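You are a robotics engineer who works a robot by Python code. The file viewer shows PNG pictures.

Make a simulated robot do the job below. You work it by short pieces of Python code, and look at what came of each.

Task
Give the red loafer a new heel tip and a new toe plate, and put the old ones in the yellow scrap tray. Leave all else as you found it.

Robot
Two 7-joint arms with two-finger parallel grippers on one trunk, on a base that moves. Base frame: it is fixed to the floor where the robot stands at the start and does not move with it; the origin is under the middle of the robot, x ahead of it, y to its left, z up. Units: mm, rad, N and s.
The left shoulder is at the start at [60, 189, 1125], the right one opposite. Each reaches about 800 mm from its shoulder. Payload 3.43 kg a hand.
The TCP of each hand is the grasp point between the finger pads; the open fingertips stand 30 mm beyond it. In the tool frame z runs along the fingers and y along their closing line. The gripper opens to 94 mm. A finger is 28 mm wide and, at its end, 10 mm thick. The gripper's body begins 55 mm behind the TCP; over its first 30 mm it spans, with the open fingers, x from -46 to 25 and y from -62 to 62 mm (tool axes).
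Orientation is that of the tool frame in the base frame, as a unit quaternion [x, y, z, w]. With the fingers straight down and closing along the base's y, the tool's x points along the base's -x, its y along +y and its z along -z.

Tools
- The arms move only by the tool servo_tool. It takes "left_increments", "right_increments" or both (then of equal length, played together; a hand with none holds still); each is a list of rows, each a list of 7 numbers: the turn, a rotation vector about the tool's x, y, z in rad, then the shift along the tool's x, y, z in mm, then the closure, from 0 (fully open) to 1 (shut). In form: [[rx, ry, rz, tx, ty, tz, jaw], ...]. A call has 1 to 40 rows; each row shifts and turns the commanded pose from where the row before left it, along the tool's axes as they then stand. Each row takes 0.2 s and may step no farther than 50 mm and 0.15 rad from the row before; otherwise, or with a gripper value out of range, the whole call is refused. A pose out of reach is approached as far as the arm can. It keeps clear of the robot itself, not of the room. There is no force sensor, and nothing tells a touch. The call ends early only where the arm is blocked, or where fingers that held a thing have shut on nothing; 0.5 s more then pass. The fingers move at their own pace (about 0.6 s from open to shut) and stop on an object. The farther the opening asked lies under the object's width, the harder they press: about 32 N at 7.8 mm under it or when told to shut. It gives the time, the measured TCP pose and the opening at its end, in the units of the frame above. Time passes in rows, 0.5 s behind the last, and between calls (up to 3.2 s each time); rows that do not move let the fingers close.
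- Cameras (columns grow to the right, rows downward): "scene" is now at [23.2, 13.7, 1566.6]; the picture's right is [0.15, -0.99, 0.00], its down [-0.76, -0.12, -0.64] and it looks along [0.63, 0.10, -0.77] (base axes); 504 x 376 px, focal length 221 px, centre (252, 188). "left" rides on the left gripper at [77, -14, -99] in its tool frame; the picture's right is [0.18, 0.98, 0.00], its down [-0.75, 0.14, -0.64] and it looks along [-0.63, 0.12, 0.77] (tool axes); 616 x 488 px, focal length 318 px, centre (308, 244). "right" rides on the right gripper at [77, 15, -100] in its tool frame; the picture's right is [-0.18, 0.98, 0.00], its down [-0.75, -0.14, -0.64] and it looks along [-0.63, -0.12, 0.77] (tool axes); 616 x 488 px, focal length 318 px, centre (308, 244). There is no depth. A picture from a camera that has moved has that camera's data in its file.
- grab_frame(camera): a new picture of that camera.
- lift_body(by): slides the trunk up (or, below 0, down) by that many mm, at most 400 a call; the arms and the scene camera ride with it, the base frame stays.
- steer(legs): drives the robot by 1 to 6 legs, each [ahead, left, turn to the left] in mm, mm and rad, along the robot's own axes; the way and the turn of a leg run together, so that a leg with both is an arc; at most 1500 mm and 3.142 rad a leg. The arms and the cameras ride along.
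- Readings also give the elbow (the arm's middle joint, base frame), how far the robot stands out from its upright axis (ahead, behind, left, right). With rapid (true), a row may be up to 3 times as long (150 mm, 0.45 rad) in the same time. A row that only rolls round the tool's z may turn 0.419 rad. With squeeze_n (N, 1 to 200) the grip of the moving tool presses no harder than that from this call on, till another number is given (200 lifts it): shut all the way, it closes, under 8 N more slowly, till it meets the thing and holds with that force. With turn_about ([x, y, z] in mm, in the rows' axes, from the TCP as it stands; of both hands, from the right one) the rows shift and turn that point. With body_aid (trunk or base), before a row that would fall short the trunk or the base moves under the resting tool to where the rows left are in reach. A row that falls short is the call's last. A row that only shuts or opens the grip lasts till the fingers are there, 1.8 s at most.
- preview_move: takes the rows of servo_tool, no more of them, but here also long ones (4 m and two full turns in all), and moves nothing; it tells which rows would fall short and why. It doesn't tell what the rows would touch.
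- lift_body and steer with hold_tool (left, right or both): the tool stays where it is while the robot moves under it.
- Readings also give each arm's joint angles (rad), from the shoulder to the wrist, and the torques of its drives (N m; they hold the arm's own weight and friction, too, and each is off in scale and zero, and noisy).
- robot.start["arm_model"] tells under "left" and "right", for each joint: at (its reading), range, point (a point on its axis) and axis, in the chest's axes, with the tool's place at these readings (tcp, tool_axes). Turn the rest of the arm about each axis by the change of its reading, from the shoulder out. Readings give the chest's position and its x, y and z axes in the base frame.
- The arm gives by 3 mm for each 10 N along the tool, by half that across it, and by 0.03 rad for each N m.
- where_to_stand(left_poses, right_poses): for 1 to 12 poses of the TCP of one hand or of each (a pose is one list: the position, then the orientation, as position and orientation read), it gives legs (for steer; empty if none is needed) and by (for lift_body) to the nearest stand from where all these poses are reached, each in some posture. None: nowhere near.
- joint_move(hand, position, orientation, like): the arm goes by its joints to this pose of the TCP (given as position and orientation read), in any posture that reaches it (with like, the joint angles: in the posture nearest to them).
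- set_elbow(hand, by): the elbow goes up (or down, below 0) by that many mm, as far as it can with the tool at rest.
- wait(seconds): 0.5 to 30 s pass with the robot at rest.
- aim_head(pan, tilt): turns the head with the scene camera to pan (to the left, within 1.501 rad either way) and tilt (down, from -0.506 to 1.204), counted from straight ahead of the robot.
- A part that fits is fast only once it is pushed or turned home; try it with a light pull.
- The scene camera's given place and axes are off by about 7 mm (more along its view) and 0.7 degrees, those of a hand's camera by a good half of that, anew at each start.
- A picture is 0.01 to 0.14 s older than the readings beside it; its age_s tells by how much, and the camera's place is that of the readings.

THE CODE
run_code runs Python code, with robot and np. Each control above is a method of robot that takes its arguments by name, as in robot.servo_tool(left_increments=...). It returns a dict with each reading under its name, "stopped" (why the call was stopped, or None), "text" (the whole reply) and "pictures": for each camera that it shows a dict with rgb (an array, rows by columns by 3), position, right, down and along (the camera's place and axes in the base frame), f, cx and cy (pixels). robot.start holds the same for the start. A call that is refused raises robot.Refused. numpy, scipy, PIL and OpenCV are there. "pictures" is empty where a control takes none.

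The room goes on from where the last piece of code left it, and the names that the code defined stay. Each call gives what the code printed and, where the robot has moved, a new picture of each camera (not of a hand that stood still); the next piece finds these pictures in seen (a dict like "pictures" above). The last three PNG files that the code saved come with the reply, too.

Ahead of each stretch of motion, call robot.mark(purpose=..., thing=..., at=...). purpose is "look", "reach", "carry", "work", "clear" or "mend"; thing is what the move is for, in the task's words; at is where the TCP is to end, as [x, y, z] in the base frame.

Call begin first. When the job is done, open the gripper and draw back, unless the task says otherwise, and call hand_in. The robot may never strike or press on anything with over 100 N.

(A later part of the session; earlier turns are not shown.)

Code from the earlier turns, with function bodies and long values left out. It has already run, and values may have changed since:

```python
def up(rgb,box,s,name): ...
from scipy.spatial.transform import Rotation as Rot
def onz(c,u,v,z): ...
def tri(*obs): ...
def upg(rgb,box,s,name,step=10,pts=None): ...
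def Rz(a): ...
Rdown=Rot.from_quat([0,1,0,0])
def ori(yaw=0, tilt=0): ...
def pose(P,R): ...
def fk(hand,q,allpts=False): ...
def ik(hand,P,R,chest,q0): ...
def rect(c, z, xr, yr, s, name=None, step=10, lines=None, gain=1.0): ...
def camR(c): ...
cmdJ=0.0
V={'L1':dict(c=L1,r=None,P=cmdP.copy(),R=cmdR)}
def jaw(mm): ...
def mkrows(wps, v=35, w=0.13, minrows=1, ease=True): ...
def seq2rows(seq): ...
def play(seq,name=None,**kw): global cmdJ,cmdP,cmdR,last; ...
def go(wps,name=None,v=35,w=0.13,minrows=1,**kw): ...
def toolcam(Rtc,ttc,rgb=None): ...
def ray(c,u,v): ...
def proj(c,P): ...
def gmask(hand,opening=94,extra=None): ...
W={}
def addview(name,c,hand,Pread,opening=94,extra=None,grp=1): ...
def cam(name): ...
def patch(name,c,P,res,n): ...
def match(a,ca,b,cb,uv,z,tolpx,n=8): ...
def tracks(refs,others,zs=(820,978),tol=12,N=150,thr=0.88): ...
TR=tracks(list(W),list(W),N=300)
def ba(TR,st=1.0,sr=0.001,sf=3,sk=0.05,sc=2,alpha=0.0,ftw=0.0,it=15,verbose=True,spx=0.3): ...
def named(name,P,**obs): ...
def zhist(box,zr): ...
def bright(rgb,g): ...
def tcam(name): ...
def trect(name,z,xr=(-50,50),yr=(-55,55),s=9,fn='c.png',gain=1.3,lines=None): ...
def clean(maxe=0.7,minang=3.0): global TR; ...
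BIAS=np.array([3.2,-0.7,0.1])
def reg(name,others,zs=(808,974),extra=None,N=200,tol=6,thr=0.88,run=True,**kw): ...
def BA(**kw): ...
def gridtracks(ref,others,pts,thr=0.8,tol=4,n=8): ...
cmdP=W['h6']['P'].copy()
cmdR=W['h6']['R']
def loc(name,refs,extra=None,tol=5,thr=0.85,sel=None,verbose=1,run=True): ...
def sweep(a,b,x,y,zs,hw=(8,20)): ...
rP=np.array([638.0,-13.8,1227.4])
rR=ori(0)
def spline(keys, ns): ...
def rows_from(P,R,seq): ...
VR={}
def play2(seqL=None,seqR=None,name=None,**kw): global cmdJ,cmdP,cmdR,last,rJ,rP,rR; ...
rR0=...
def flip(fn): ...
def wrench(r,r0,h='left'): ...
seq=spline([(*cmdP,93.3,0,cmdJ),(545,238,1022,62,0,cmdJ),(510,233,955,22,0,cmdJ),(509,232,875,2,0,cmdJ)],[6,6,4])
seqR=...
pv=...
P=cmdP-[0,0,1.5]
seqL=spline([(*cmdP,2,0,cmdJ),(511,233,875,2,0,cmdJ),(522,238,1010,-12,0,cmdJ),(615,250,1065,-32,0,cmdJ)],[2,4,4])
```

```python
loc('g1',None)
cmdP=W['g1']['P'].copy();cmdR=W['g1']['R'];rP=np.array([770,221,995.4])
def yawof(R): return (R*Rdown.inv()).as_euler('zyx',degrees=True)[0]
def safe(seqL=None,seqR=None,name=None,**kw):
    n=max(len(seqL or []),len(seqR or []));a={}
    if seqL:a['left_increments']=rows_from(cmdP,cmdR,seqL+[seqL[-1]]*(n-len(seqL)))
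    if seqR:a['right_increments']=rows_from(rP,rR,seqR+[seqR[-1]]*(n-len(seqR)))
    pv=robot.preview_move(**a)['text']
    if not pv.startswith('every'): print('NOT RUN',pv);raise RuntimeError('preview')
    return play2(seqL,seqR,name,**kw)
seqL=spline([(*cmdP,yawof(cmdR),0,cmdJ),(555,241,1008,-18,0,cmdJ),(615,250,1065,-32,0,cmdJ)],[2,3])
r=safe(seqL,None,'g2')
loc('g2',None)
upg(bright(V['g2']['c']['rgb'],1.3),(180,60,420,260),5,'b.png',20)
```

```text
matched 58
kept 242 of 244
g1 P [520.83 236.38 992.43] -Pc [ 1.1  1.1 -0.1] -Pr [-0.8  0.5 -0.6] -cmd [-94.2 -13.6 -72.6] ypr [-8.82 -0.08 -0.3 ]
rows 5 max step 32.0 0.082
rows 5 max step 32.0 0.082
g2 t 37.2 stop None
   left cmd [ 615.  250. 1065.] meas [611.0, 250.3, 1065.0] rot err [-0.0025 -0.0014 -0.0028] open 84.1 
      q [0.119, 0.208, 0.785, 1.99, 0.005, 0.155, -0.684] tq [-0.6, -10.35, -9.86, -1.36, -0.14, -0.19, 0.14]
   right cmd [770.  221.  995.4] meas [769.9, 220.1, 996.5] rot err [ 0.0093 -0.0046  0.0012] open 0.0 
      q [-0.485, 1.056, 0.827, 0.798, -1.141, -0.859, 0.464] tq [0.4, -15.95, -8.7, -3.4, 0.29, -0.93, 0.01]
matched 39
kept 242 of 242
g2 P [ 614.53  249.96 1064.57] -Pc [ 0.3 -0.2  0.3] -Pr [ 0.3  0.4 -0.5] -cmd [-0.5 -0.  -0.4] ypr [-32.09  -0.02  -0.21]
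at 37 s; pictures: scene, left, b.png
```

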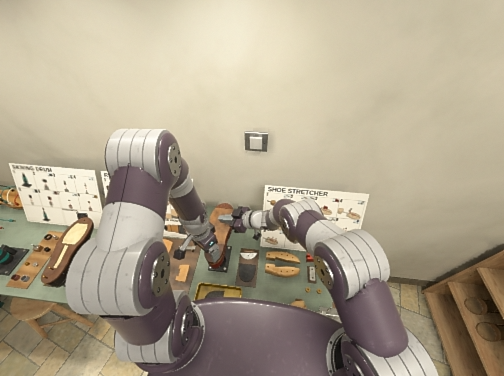

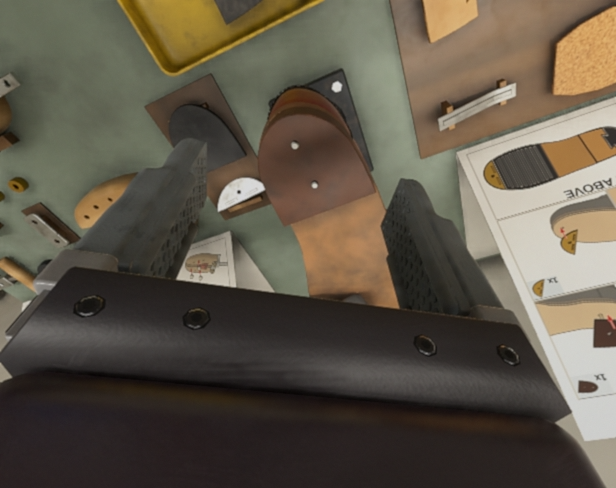

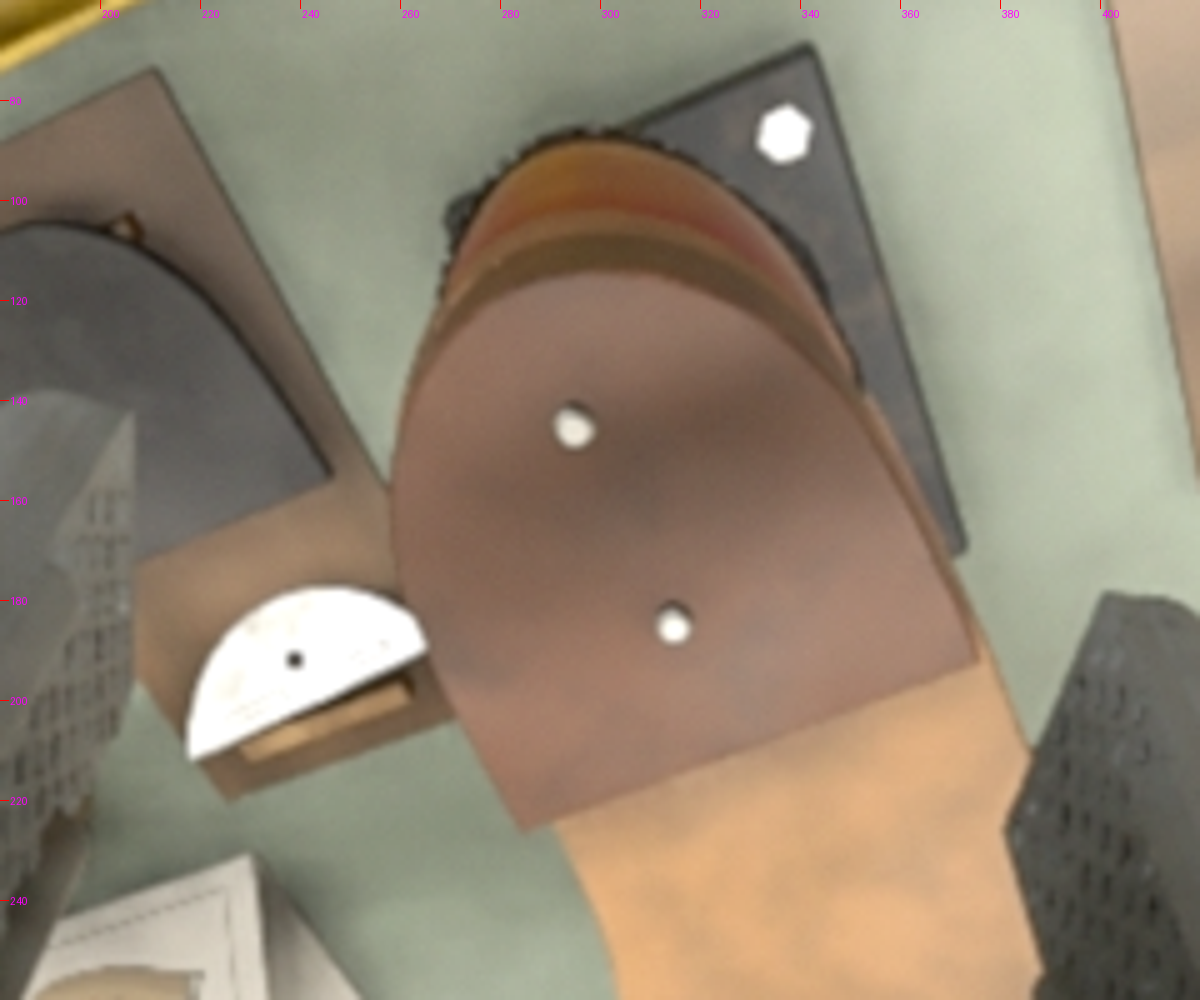

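```python
rect(cam('g2'),966.3,(590,690),(195,295),8,'a.png',gain=1.4)
print([onz(cam('L1'),*q,971).round(1) for q in [(265,138.3),(201.5,128),(232.2,141.8)]])
seqL=spline([(*cmdP,-32,0,cmdJ),(740,262,1088,-66,0,jaw(62)),(835,250,1060,-87,0,jaw(46)),(852,245,1025,-89,0,jaw(44)),(852,245,1018,-89,0,jaw(44))],[5,4,3,2])
seqR=[(np.array((770,221,z)),rR,1.0) for z in (993,991,990)]
r=safe(seqL,seqR,'g3');print(wrench(r,V['g2']['r'],'right'))
upg(bright(V['g3']['c']['rgb'],1.3),(200,40,400,260),5,'b.png',20)
upg(bright(VR['g3']['c']['rgb'],1.3),(60,150,295,300),5,'c.png')
```

```text
[array([838.9, 282.9, 971. ]), array([841.1, 206.9, 971. ]), array([851.1, 243.7, 971. ])]
rows 14 max step 29.4 0.131
rows 14 max step 2.4 0.0
rows 14 max step 29.4 0.131
rows 14 max step 2.4 0.0
g3 t 40.9 stop None
   left cmd [ 852.  245. 1018.] meas [850.1, 243.8, 1020.2] rot err [ 0.0056  0.0029 -0.0033] open 44.8 
      q [0.049, 0.984, 0.374, 1.066, -0.009, 0.719, -1.597] tq [-0.05, -18.15, -14.42, -3.9, -0.03, -0.09, 0.01]
   right cmd [770 221 990] meas [769.9, 221.0, 995.1] rot err [ 0.0232 -0.0119  0.0027] open 0.0 
      q [-0.482, 1.072, 0.822, 0.784, -1.136, -0.871, 0.457] tq [0.28, -9.11, -2.72, -0.13, -0.55, 1.46, -0.03]
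[  0.6   0.5 -13.9]
at 41 s; pictures: scene, left, a.png, b.png, c.png
```

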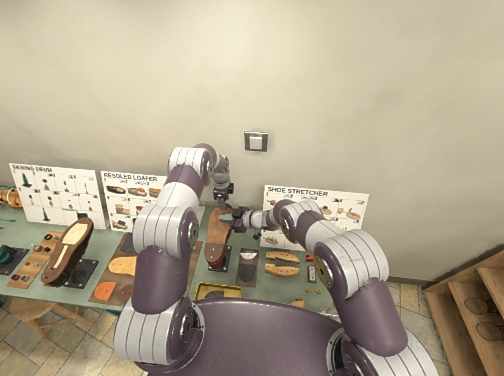

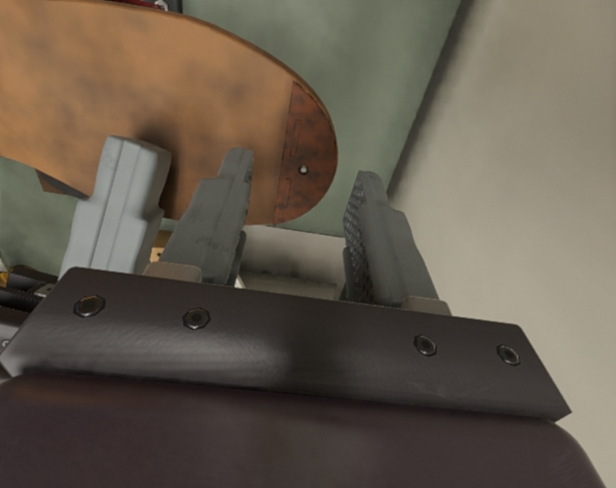

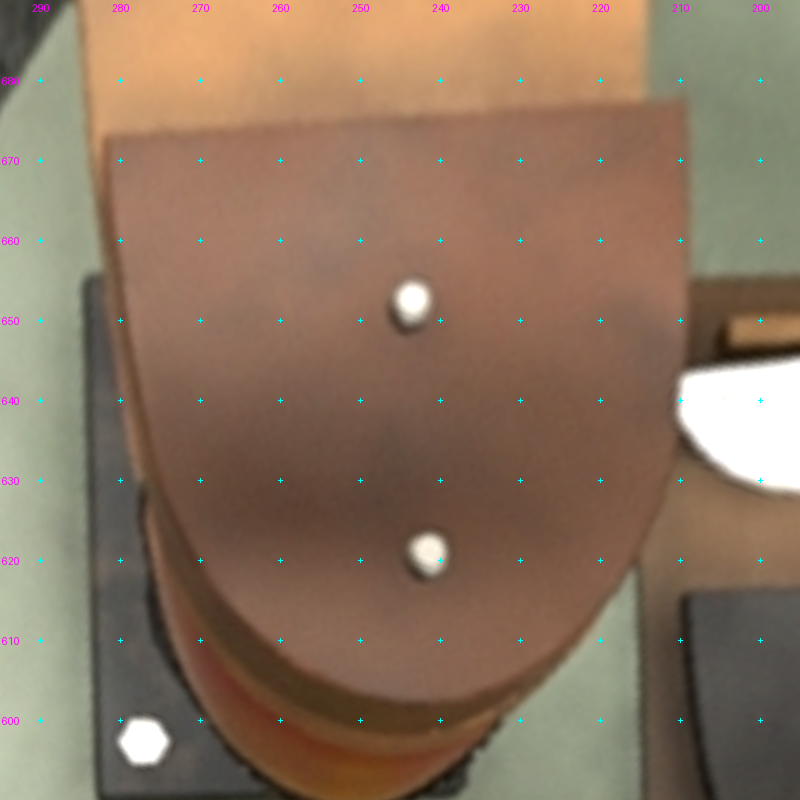

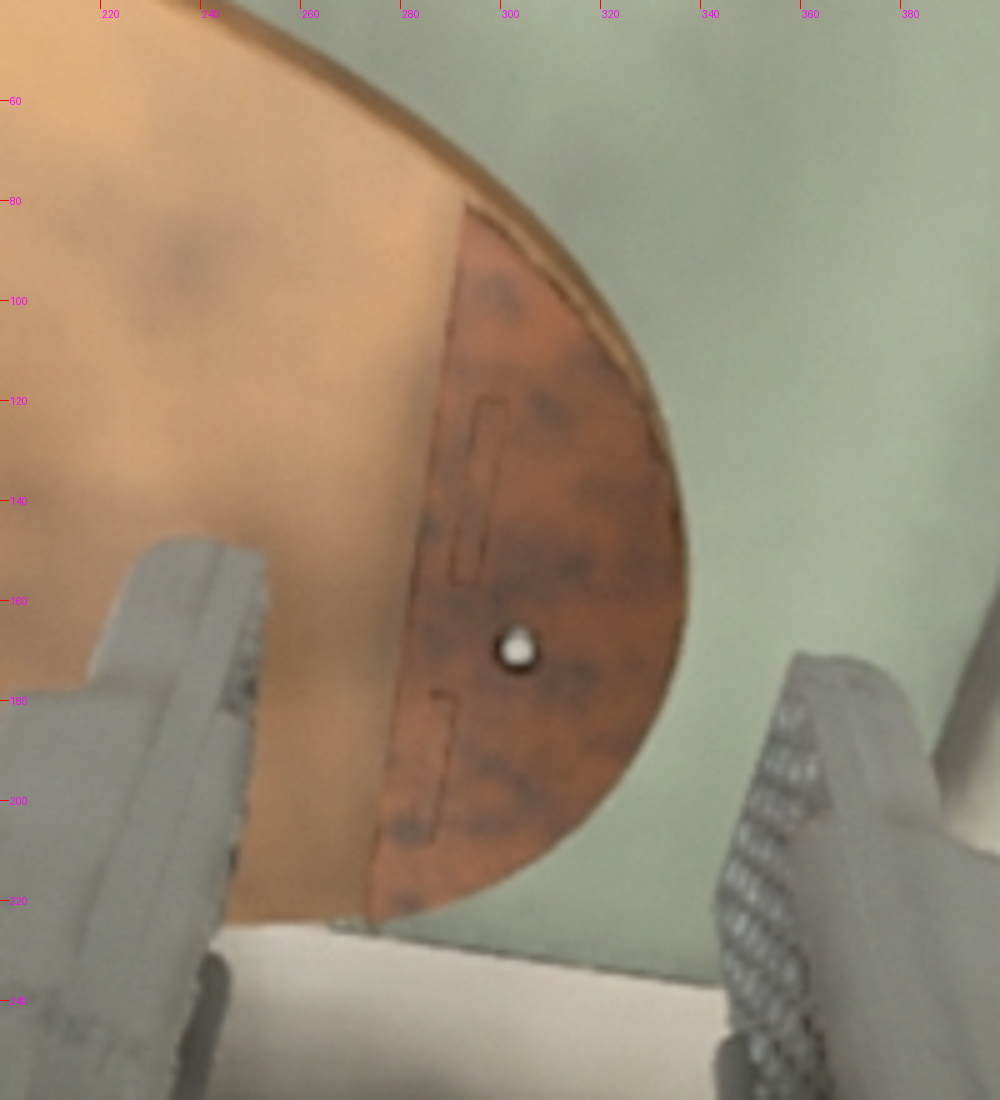

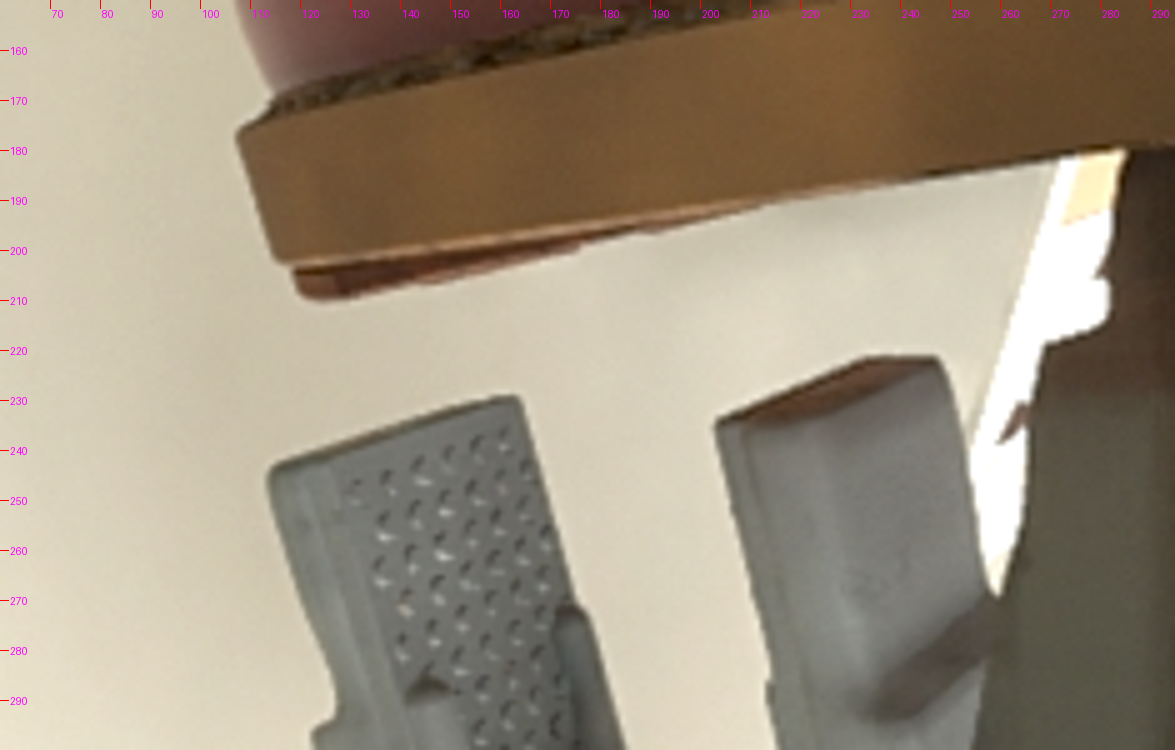

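```python
v=V['g3']; addview('g3',v['c'],'left',np.array(v['r']['left_position'])+BIAS,44.8,[(55,280),(100,130),(175,140),(160,280)]); W['g3']['b']=1
for x,y in((800,262),(815,250),(828,245),(850,245)): print(sweep('L1','g3',x,y,np.arange(955,985,.25),(6,16)))
ts=gridtracks('L1',['g3','R1'],[(x,y,968.5) for x in range(750,835,9) for y in range(218,285,9)]+[(848,y,971.3) for y in range(224,268,7)],thr=0.8,tol=5,n=7)
TR.extend(ts);BA(verbose=False);clean();BA(verbose=3)
print('sole',np.median(zhist((745,835,200,290),(950,990))),'plate',zhist((842,860,200,290),(950,990)))
trect('g3',W['g3']['P'][2]-971.4,xr=(-45,45),yr=(-35,35),s=12)
```

```text
(964.5, 0.63)
(967.0, 0.24)
(955.5, 0.06)
(965.8, 0.58)
grid 73 Counter({'L1': 73, 'R1': 72, 'g3': 17})
kept 311 of 315
median err 0.152 n>1 0 of 1140 prior chi2 81.1
mountL [-4.1177  2.7846  1.5571  0.0028 -0.001  -0.0101 -0.2355 -0.0008 -0.086   0.0282] 
  sd [0.317  0.2743 0.576  0.001  0.001  0.002  0.3536 0.0008 0.2217 0.26  ]
mountR [-3.3177 -4.038   7.8937  0.0005 -0.0071 -0.0014  0.403   0.      0.005  -0.0565] g [ 1.2609 -1.6295 -0.4616  0.0022 -0.0564  1.2438]
g1 n 53 P [520.6 236.3 992.3] -Pc [ 0.9  1.1 -0.3] -Pr [-1.   0.4 -0.7] -cmd [-94.4 -13.7 -72.7] dr [ 0.8 -0.5  1.3]
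g2 n 39 P [ 614.6  250.1 1064.6] -Pc [ 0.4 -0.1  0.3] -Pr [ 0.4  0.5 -0.5] -cmd [-0.4  0.1 -0.4] dr [ 0.3 -0.3 -0.1]
g3 n 13 P [ 851.6  244.3 1020.3] -Pc [-0.4 -2.   0.7] -Pr [-1.7  1.2 -0. ] -cmd [-0.4 -0.7  2.3] dr [-0.   0.3 -0. ]
heelFR [676.8 208.5 972.2] sdz 1.32 {'h1': 0.1, 'h2': 0.5, 'R1': 0.4, 'h3': 0.7}
heelFL [672.1 282.7 971.9] sdz 1.35 {'h1': 0.3, 'h2': 0.3, 'h3': 0.0}
stud [852.  244.2 970.4] sdz 1.25 {'L1': 0.1, 'R1': 0.1}
boltNL [636.1 275.  813.7] sdz 1.65 {'L0': 0.0, 'R0': 0.0}
boltNR [638.1 213.  813.9] sdz 1.26 {'L0': 0.2, 'R1': 0.3, 'h2': 0.2}
boltFR [734.  215.4 815.2] sdz 3.16 {'R1': 0.2, 'h2': 0.1}
hole [710.1 122.4 812.8] sdz 1.73 {'R1': 0.1, 'R0': 0.1}
sole 969.0 plate [970.4 971.1 971.3 972. ]
at 41 s; pictures: c.png
```

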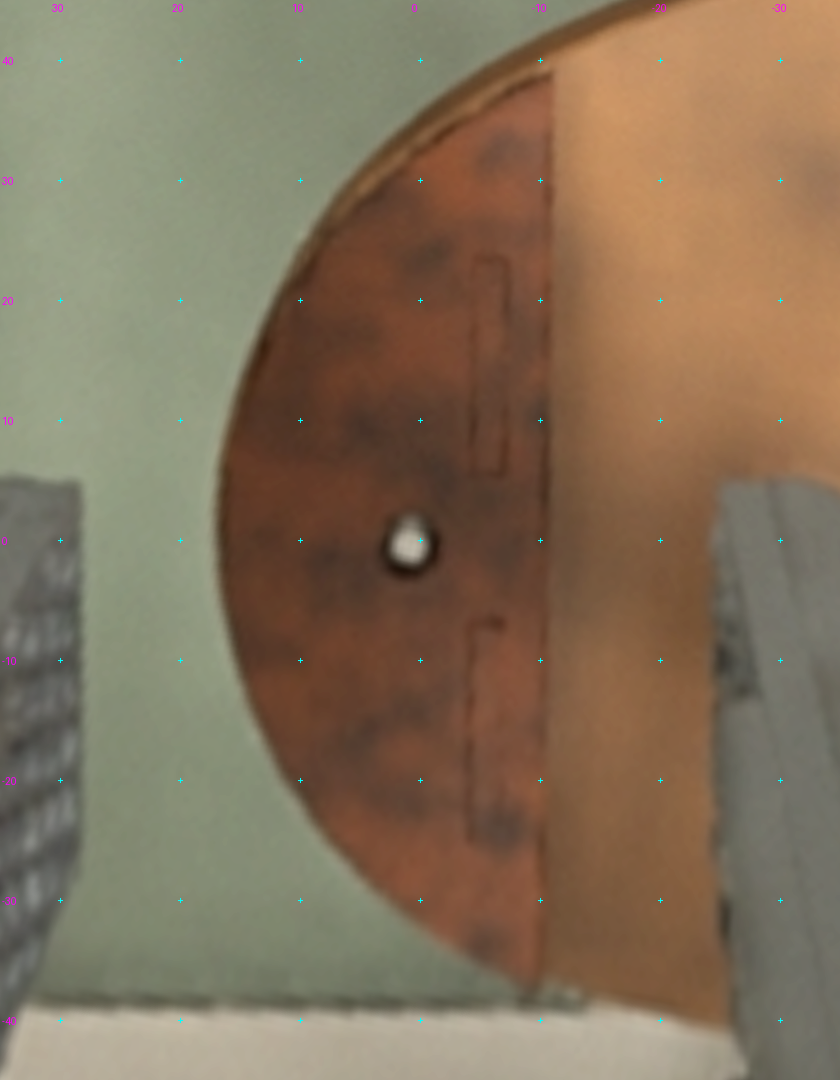

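```python
for t in TR:
    if t['P'][2]>900 and 'g3' in t['obs']: t['obs'].pop('g3');t['e'].pop('g3',None)
    if 'name' not in t and t['P'][2]>900: t['gone']=True
clean()
Rg=Rot.from_rotvec([-0.004,-0.011,0])*ori(-88.0)
Pg=cmdP+np.array([2.9,0.2,-19.0])
seqL=[(cmdP+(Pg-cmdP)*np.array([a,a,b]),Rg,jaw(35)) for a,b in((0.7,0.35),(1,0.7),(1,0.92),(1,1),(1,1))]
r=safe(seqL,None,'g4');print(wrench(r,V['g3']['r']))
trect('g4',r['left_position'][2]-971.4,xr=(-45,45),yr=(-35,35),s=12,fn='b.png')
upg(bright(VR['g4']['c']['rgb'],1.3),(100,160,260,250),7,'c.png')
```

```text
kept 310 of 311
rows 5 max step 7.0 0.021
rows 5 max step 7.0 0.021
g4 t 42.0 stop None
   left cmd [854.9 245.2 999. ] meas [851.4, 244.7, 999.9] rot err [ 0.0043 -0.0031 -0.0038] open 34.8 
      q [0.052, 1.03, 0.38, 1.04, 0.002, 0.677, -1.592] tq [0.16, -18.13, -13.01, -3.03, -0.11, -0.04, 0.01]
   right cmd [770 221 990] meas [769.9, 221.0, 995.0] rot err [ 0.0208 -0.0117  0.0025] open 0.0 
      q [-0.482, 1.073, 0.822, 0.784, -1.136, -0.871, 0.457] tq [0.05, -8.82, -2.83, -0.2, -0.57, 1.4, 0.02]
[-0.9  0.5 -0.9]
at 42 s; pictures: scene, left, b.png, c.png
```

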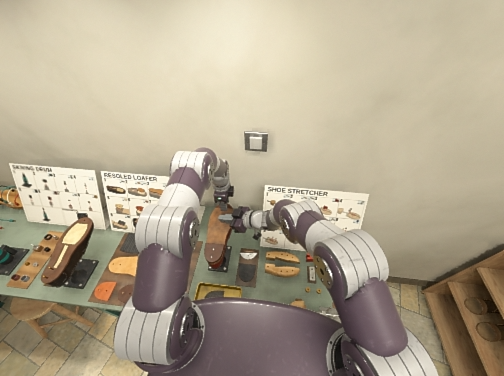

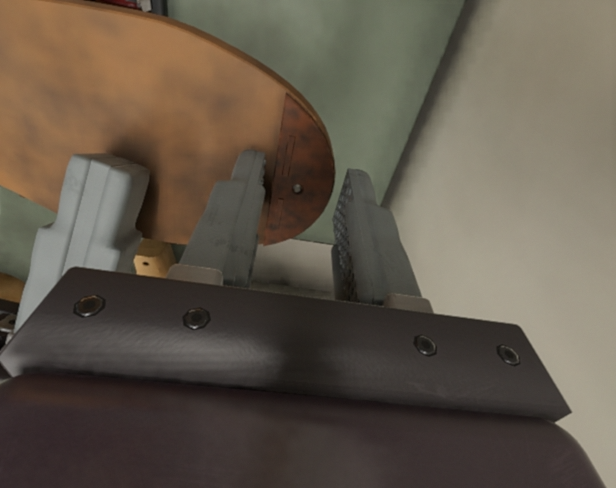

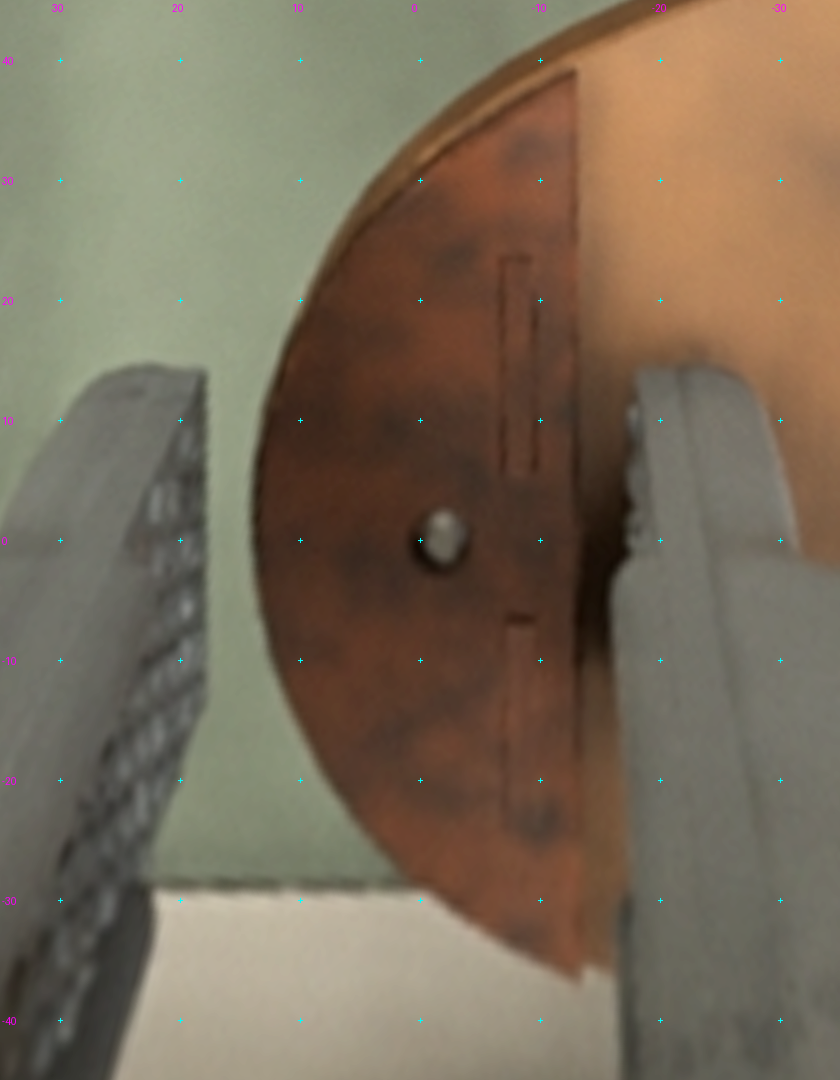

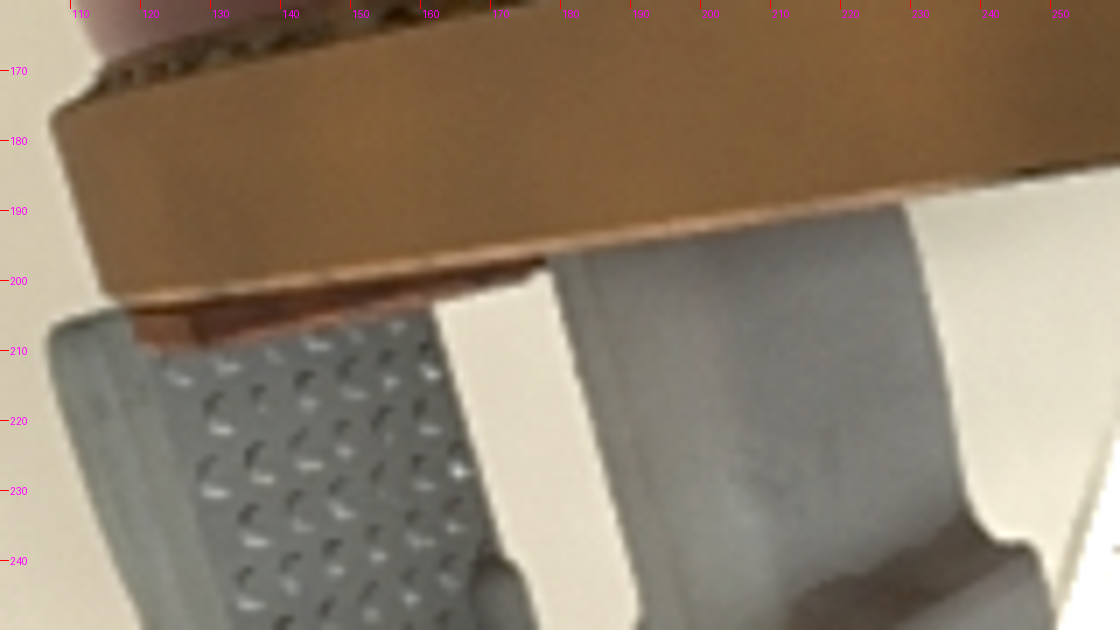

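```python
r0=play2([(cmdP,cmdR,jaw(29)),(cmdP,cmdR,jaw(22)),(cmdP,cmdR,jaw(14))],None,'g5');print(wrench(r0,V['g4']['r']))
trect('g5',28.3,xr=(-45,45),yr=(-35,35),s=12,fn='b.png')
upg(bright(VR['g5']['c']['rgb'],1.3),(100,160,260,250),7,'c.png')
```

```text
rows 3 max step 0.0 0.0
g5 t 43.3 stop None
   left cmd [854.9 245.2 999. ] meas [851.4, 244.2, 1000.0] rot err [ 0.0028 -0.0018 -0.0009] open 26.3 
      q [0.052, 1.03, 0.38, 1.04, 0.002, 0.677, -1.592] tq [0.13, -16.95, -12.26, -2.81, -0.12, 0.34, 0.06]
   right cmd [770 221 990] meas [769.9, 220.9, 995.0] rot err [ 0.024  -0.0113  0.0014] open 0.0 
      q [-0.482, 1.073, 0.822, 0.784, -1.136, -0.871, 0.457] tq [0.36, -9.26, -2.73, 0.05, -0.56, 1.44, -0.03]
[-1.4 -0.1 -0.9]
at 43 s; pictures: scene, left, b.png, c.png
```

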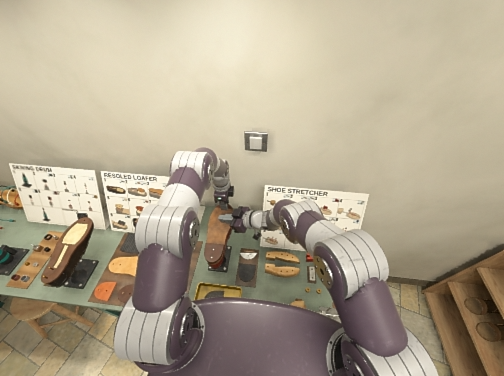

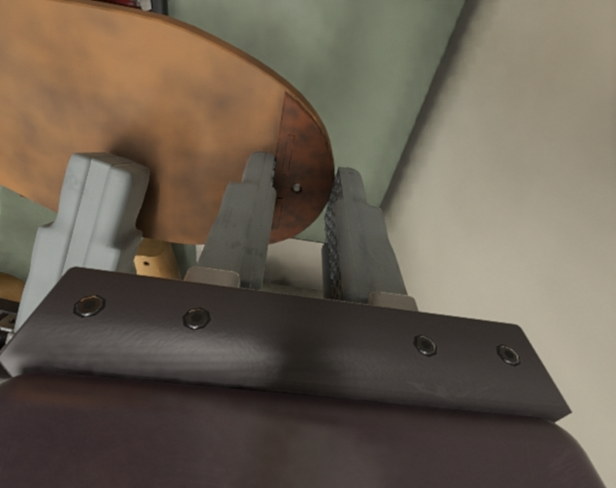

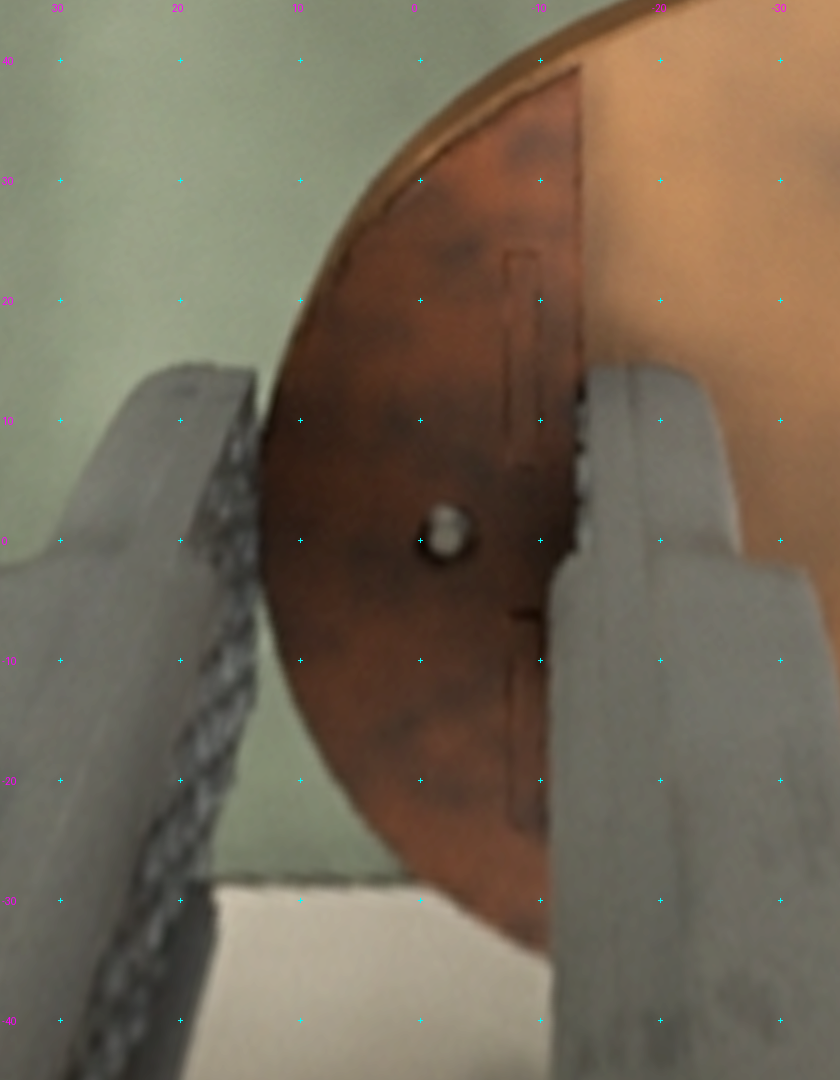

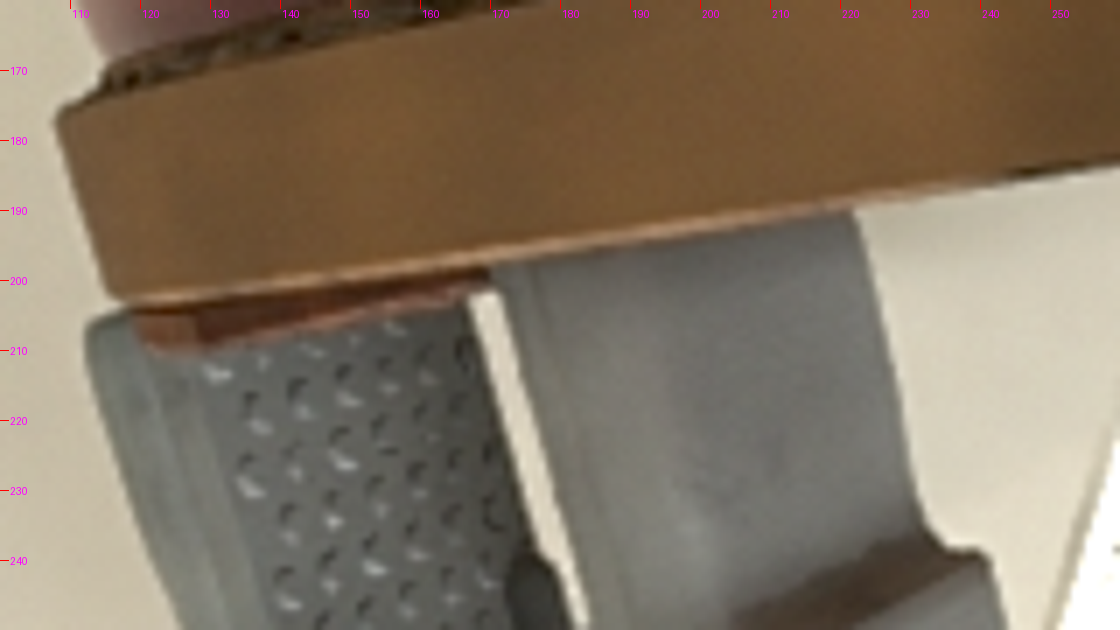

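```python
robot.mark(purpose="work",thing="old toe plate",at=[855,245,1012])
r=play2([(cmdP+[0,0,z],cmdR,cmdJ) for z in (1,3,5.5,8,10)],[(np.array((770,221,z)),rR,1.0) for z in (987,985)],'g6');print(wrench(r,V['g2']['r'],'right'),wrench(r,r0))
trect('g6',28.3,xr=(-45,45),yr=(-35,35),s=12,fn='b.png')
upg(bright(VR['g6']['c']['rgb'],1.6),(100,160,260,250),7,'c.png')
```

```text
rows 5 max step 2.5 0.0
rows 5 max step 3.0 0.0
g6 t 44.6 stop None
   left cmd [ 854.9  245.2 1009. ] meas [850.1, 245.1, 1010.6] rot err [ 0.0028 -0.0018 -0.0009] open 26.3 
      q [0.052, 1.005, 0.379, 1.054, 0.002, 0.689, -1.592] tq [-0.36, -19.23, -14.31, -3.27, -0.1, -0.07, 0.02]
   right cmd [770 221 985] meas [772.9, 221.5, 994.2] rot err [ 0.0329 -0.0169  0.0036] open 0.0 
      q [-0.478, 1.091, 0.815, 0.77, -1.134, -0.883, 0.456] tq [0.4, -3.14, 1.65, 2.3, -1.24, 3.41, -0.04]
[  1.6   1.2 -25.5] [ 1.5 -0.6  3.3]
at 45 s; pictures: scene, left, b.png, c.png
```

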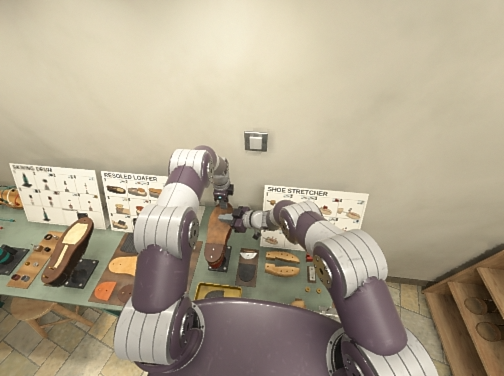

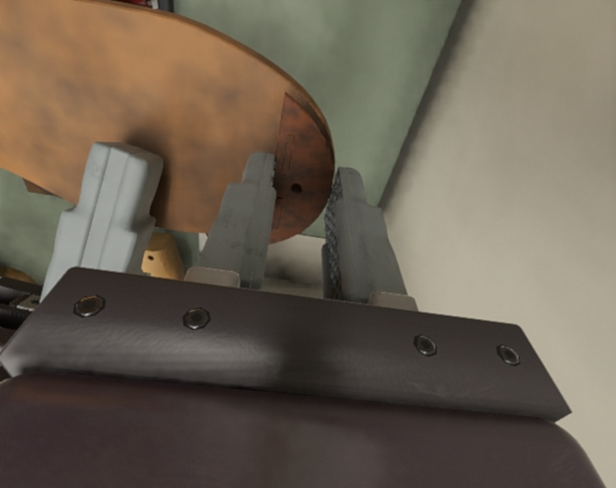

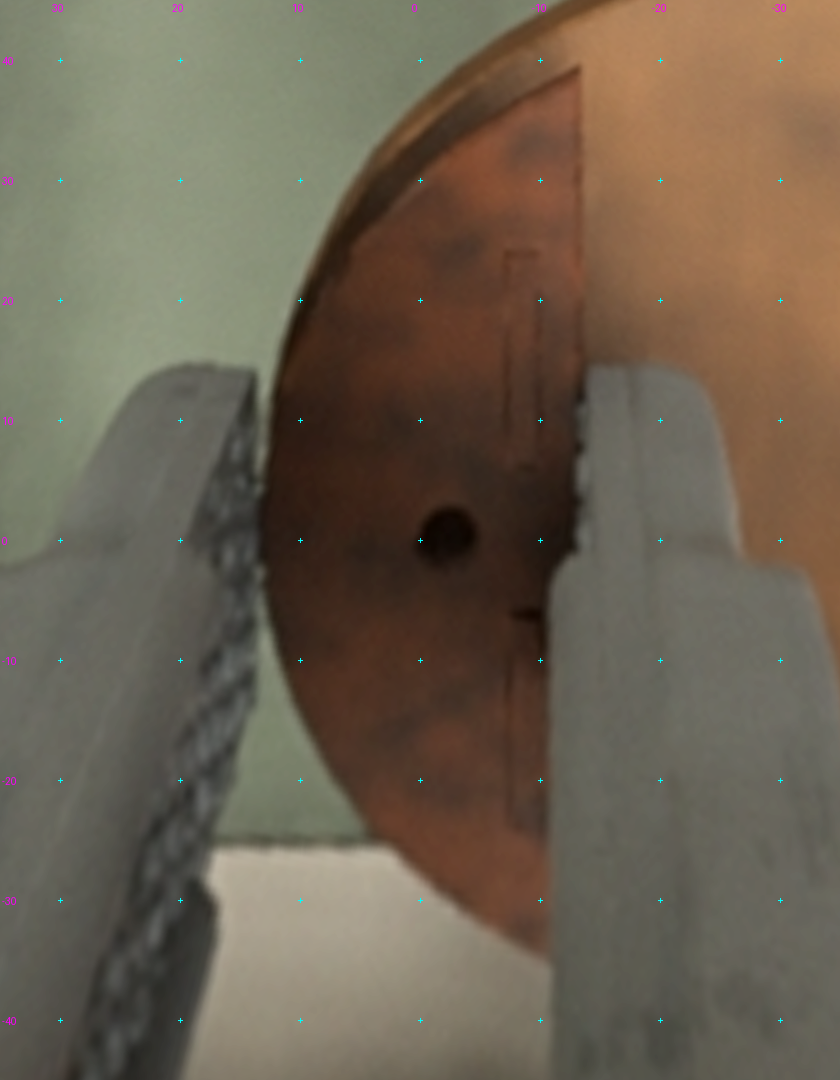

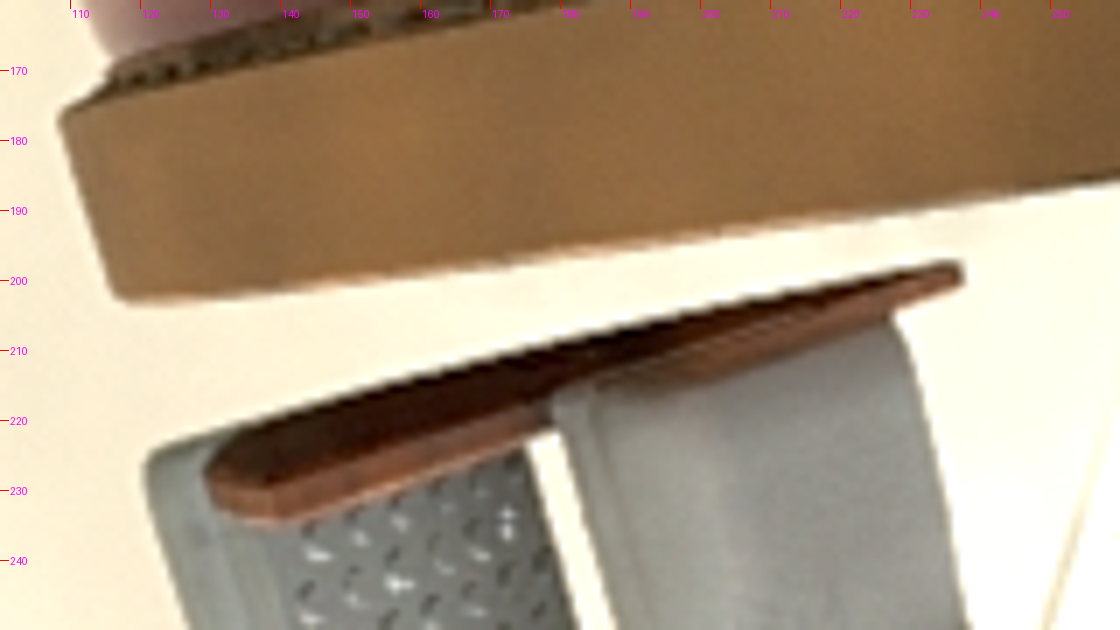

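```python
rect(cam('g1'),803,(440,590),(100,320),5,'a.png')
upg(V['g1']['c']['rgb'],(170,225,250,285),12,'b.png',5)
upg(V['g2']['c']['rgb'],(200,165,280,225),12,'c.png',5)
for n in('h8','h9'): loc(n,None)
```

```text
matched 35
kept 310 of 310
h8 P [637.94 241.75 996.61] -Pc [-0.4 -1.9  1.2] -Pr [-0.2  1.6  0. ] -cmd [ 0.4 -0.7 -0.4] ypr [93.39  0.22  0.01]
matched 33
kept 310 of 310
h9 P [ 638.97  242.47 1002.41] -Pc [ 0.5 -1.3 -0.9] -Pr [-0.7 -0.4 -0.1] -cmd [ 1.5 -0.  -2.6] ypr [93.26  1.62 -0.14]
at 45 s; pictures: a.png, b.png, c.png
```

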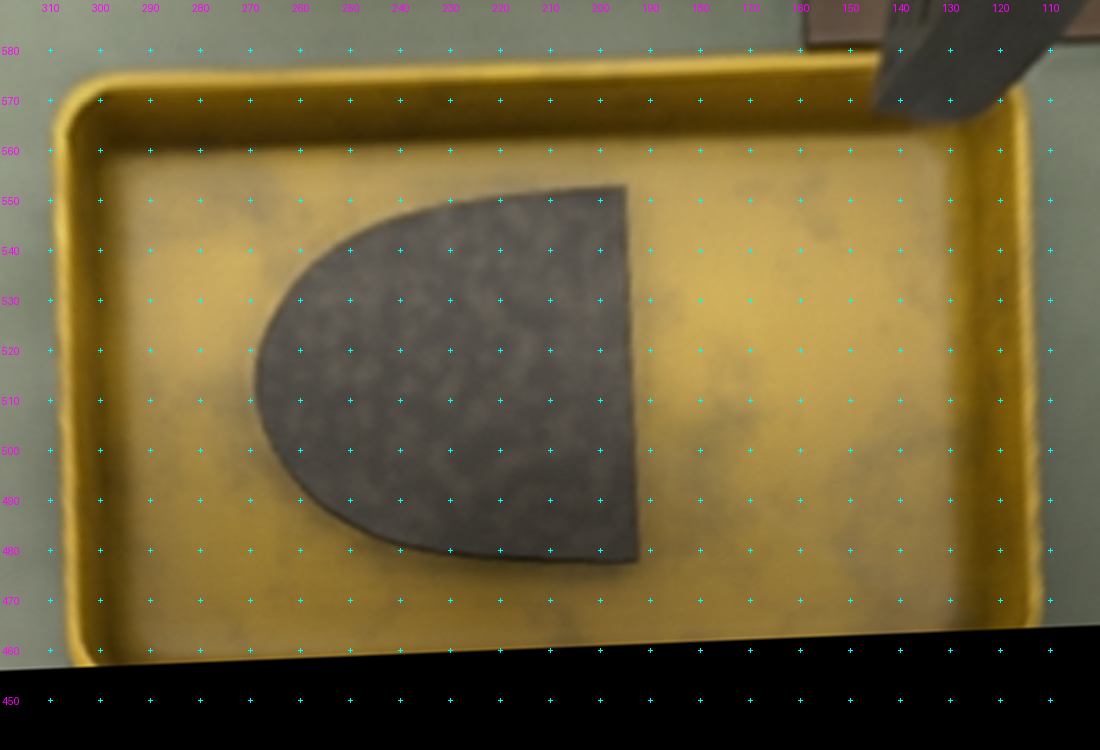

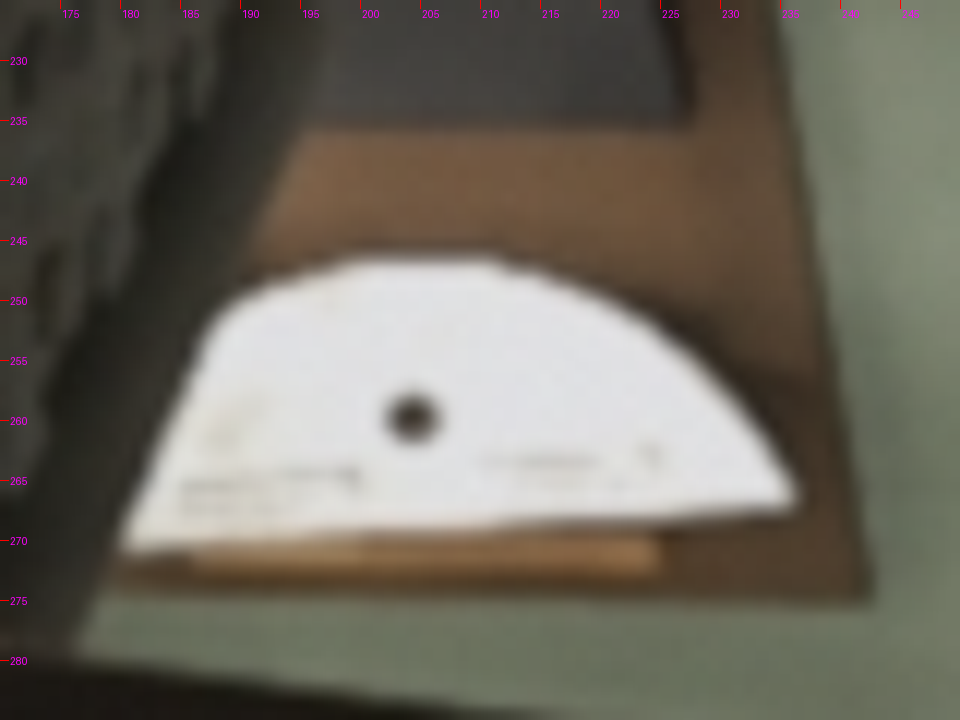

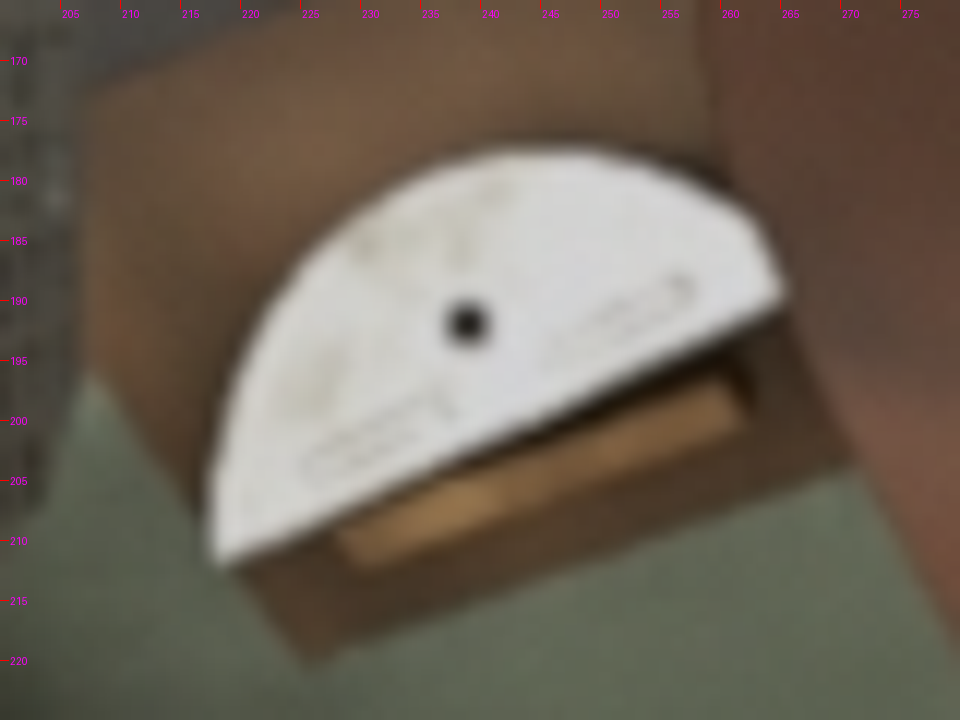

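```python
print('hole',tri((cam('g1'),204.4,259.8),(cam('g2'),238.9,192),(cam('R1'),411.2,81.5),(cam('R0'),458.3,313)))
print('cornerR',tri((cam('g2'),217.8,212.3),(cam('R1'),386.5,98.2),(cam('g1'),180,271)))
print('cornerL',tri((cam('g1'),237,267),(cam('R1'),438.5,81.3),(cam('L0'),182,253)))
print('rail farR',tri((cam('g2'),230,212.8),(cam('R1'),392,101.8)),'rail farL',tri((cam('g2'),262.5,200),(cam('R1'),425,94.2),(cam('g1'),225,272.8)))
print('mat',tri((cam('g2'),225.5,220.5),(cam('R1'),379,112)),tri((cam('g1'),243,275.6),(cam('R1'),436,99.5)))
print('newheel FL',tri((cam('g1'),227,235.8),(cam('g2'),246,155.3),(cam('R1'),438,45)))
j=cmdJ
seqL=spline([(*cmdP,-88,0,j),(845,246,1045,-86,0,j),(735,240,1078,-52,0,j),(600,190,1035,-12,0,j),(535,167,950,2,0,j),(514,163,872,2,0,j),(513,163,838,2,0,j),(513,163,833,2,0,j)],[2,4,5,4,3,2,1])
seqR=spline([(*rP,78,63,1),(770,221,1005,78,63,1),(752,140,1032,78,63,1),(705,-65,1075,72,60,1)],[3,4,8])
robot.mark(purpose="carry",thing="old toe plate to the yellow scrap tray",at=[513,163,833])
r=safe(seqL,seqR,'t3')
```

```text
hole (array([709.6, 122.7, 813.4]), [0.1, 0.2, 0.2, 0.2])
cornerR (array([725.4,  87.2, 817.2]), [3.4, 1.2, 4.4])
cornerL (array([716.1, 160.9, 816.7]), [0.5, 0.5, 0.3])
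rail farR (array([733.9,  95.1, 811.5]), [0.2, 0.2]) rail farL (array([732. , 144. , 811.1]), [0.4, 0.2, 0.4])
mat (array([749.2,  76.8, 800.4]), [0.0, 0.0]) (array([745.9, 163.5, 802.1]), [0.0, 0.0])
newheel FL (array([668.3, 155.7, 817.5]), [0.3, 0.7, 0.9])
rows 21 max step 34.6 0.186
rows 21 max step 29.8 0.024
rows 21 max step 34.6 0.186
rows 21 max step 29.8 0.024
Traceback (most recent call last):
  File "code44", line 12, in <module>
    r=safe(seqL,seqR,'t3')
  File "code37", line 11, in safe
    return play2(seqL,seqR,name,**kw)
  File "code29", line 8, in play2
    r=robot.servo_tool(**a,**kw);last=r
Refused: row 4 steps farther than a row can; nothing moved
at 45 s; pictures: scene
```

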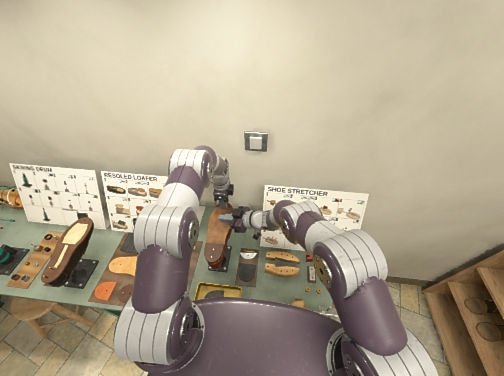

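```python
seqL=spline([(*cmdP,-88,0,j),(845,246,1045,-83,0,j),(735,240,1078,-50,0,j),(600,190,1035,-15,0,j),(535,167,950,2,0,j),(514,163,872,2,0,j),(513,163,838,2,0,j),(513,163,832.5,2,0,j)],[2,5,5,4,3,2,1])
r=safe(seqL,seqR,'t3')
```

```text
rows 22 max step 33.3 0.133
rows 22 max step 29.8 0.024
rows 22 max step 33.3 0.133
rows 22 max step 29.8 0.024
t3 t 49.9 stop None
   left cmd [513.  163.  832.5] meas [509.9, 163.0, 833.6] rot err [ 0.0021 -0.004  -0.0069] open 26.3 
      q [-0.339, 0.976, 1.121, 1.485, 0.007, -0.443, 0.361] tq [-0.59, -10.15, -3.58, 1.41, -0.07, -0.04, 0.13]
   right cmd [ 705.  -65. 1075.] meas [704.1, -66.5, 1072.5] rot err [ 0.0117 -0.0022  0.0025] open 0.0 
      q [0.251, 0.415, 1.145, 1.395, -1.613, -1.059, 0.213] tq [0.0, -12.01, -7.56, -1.79, 0.17, -1.03, -0.03]
at 50 s; pictures: scene, right, left
```

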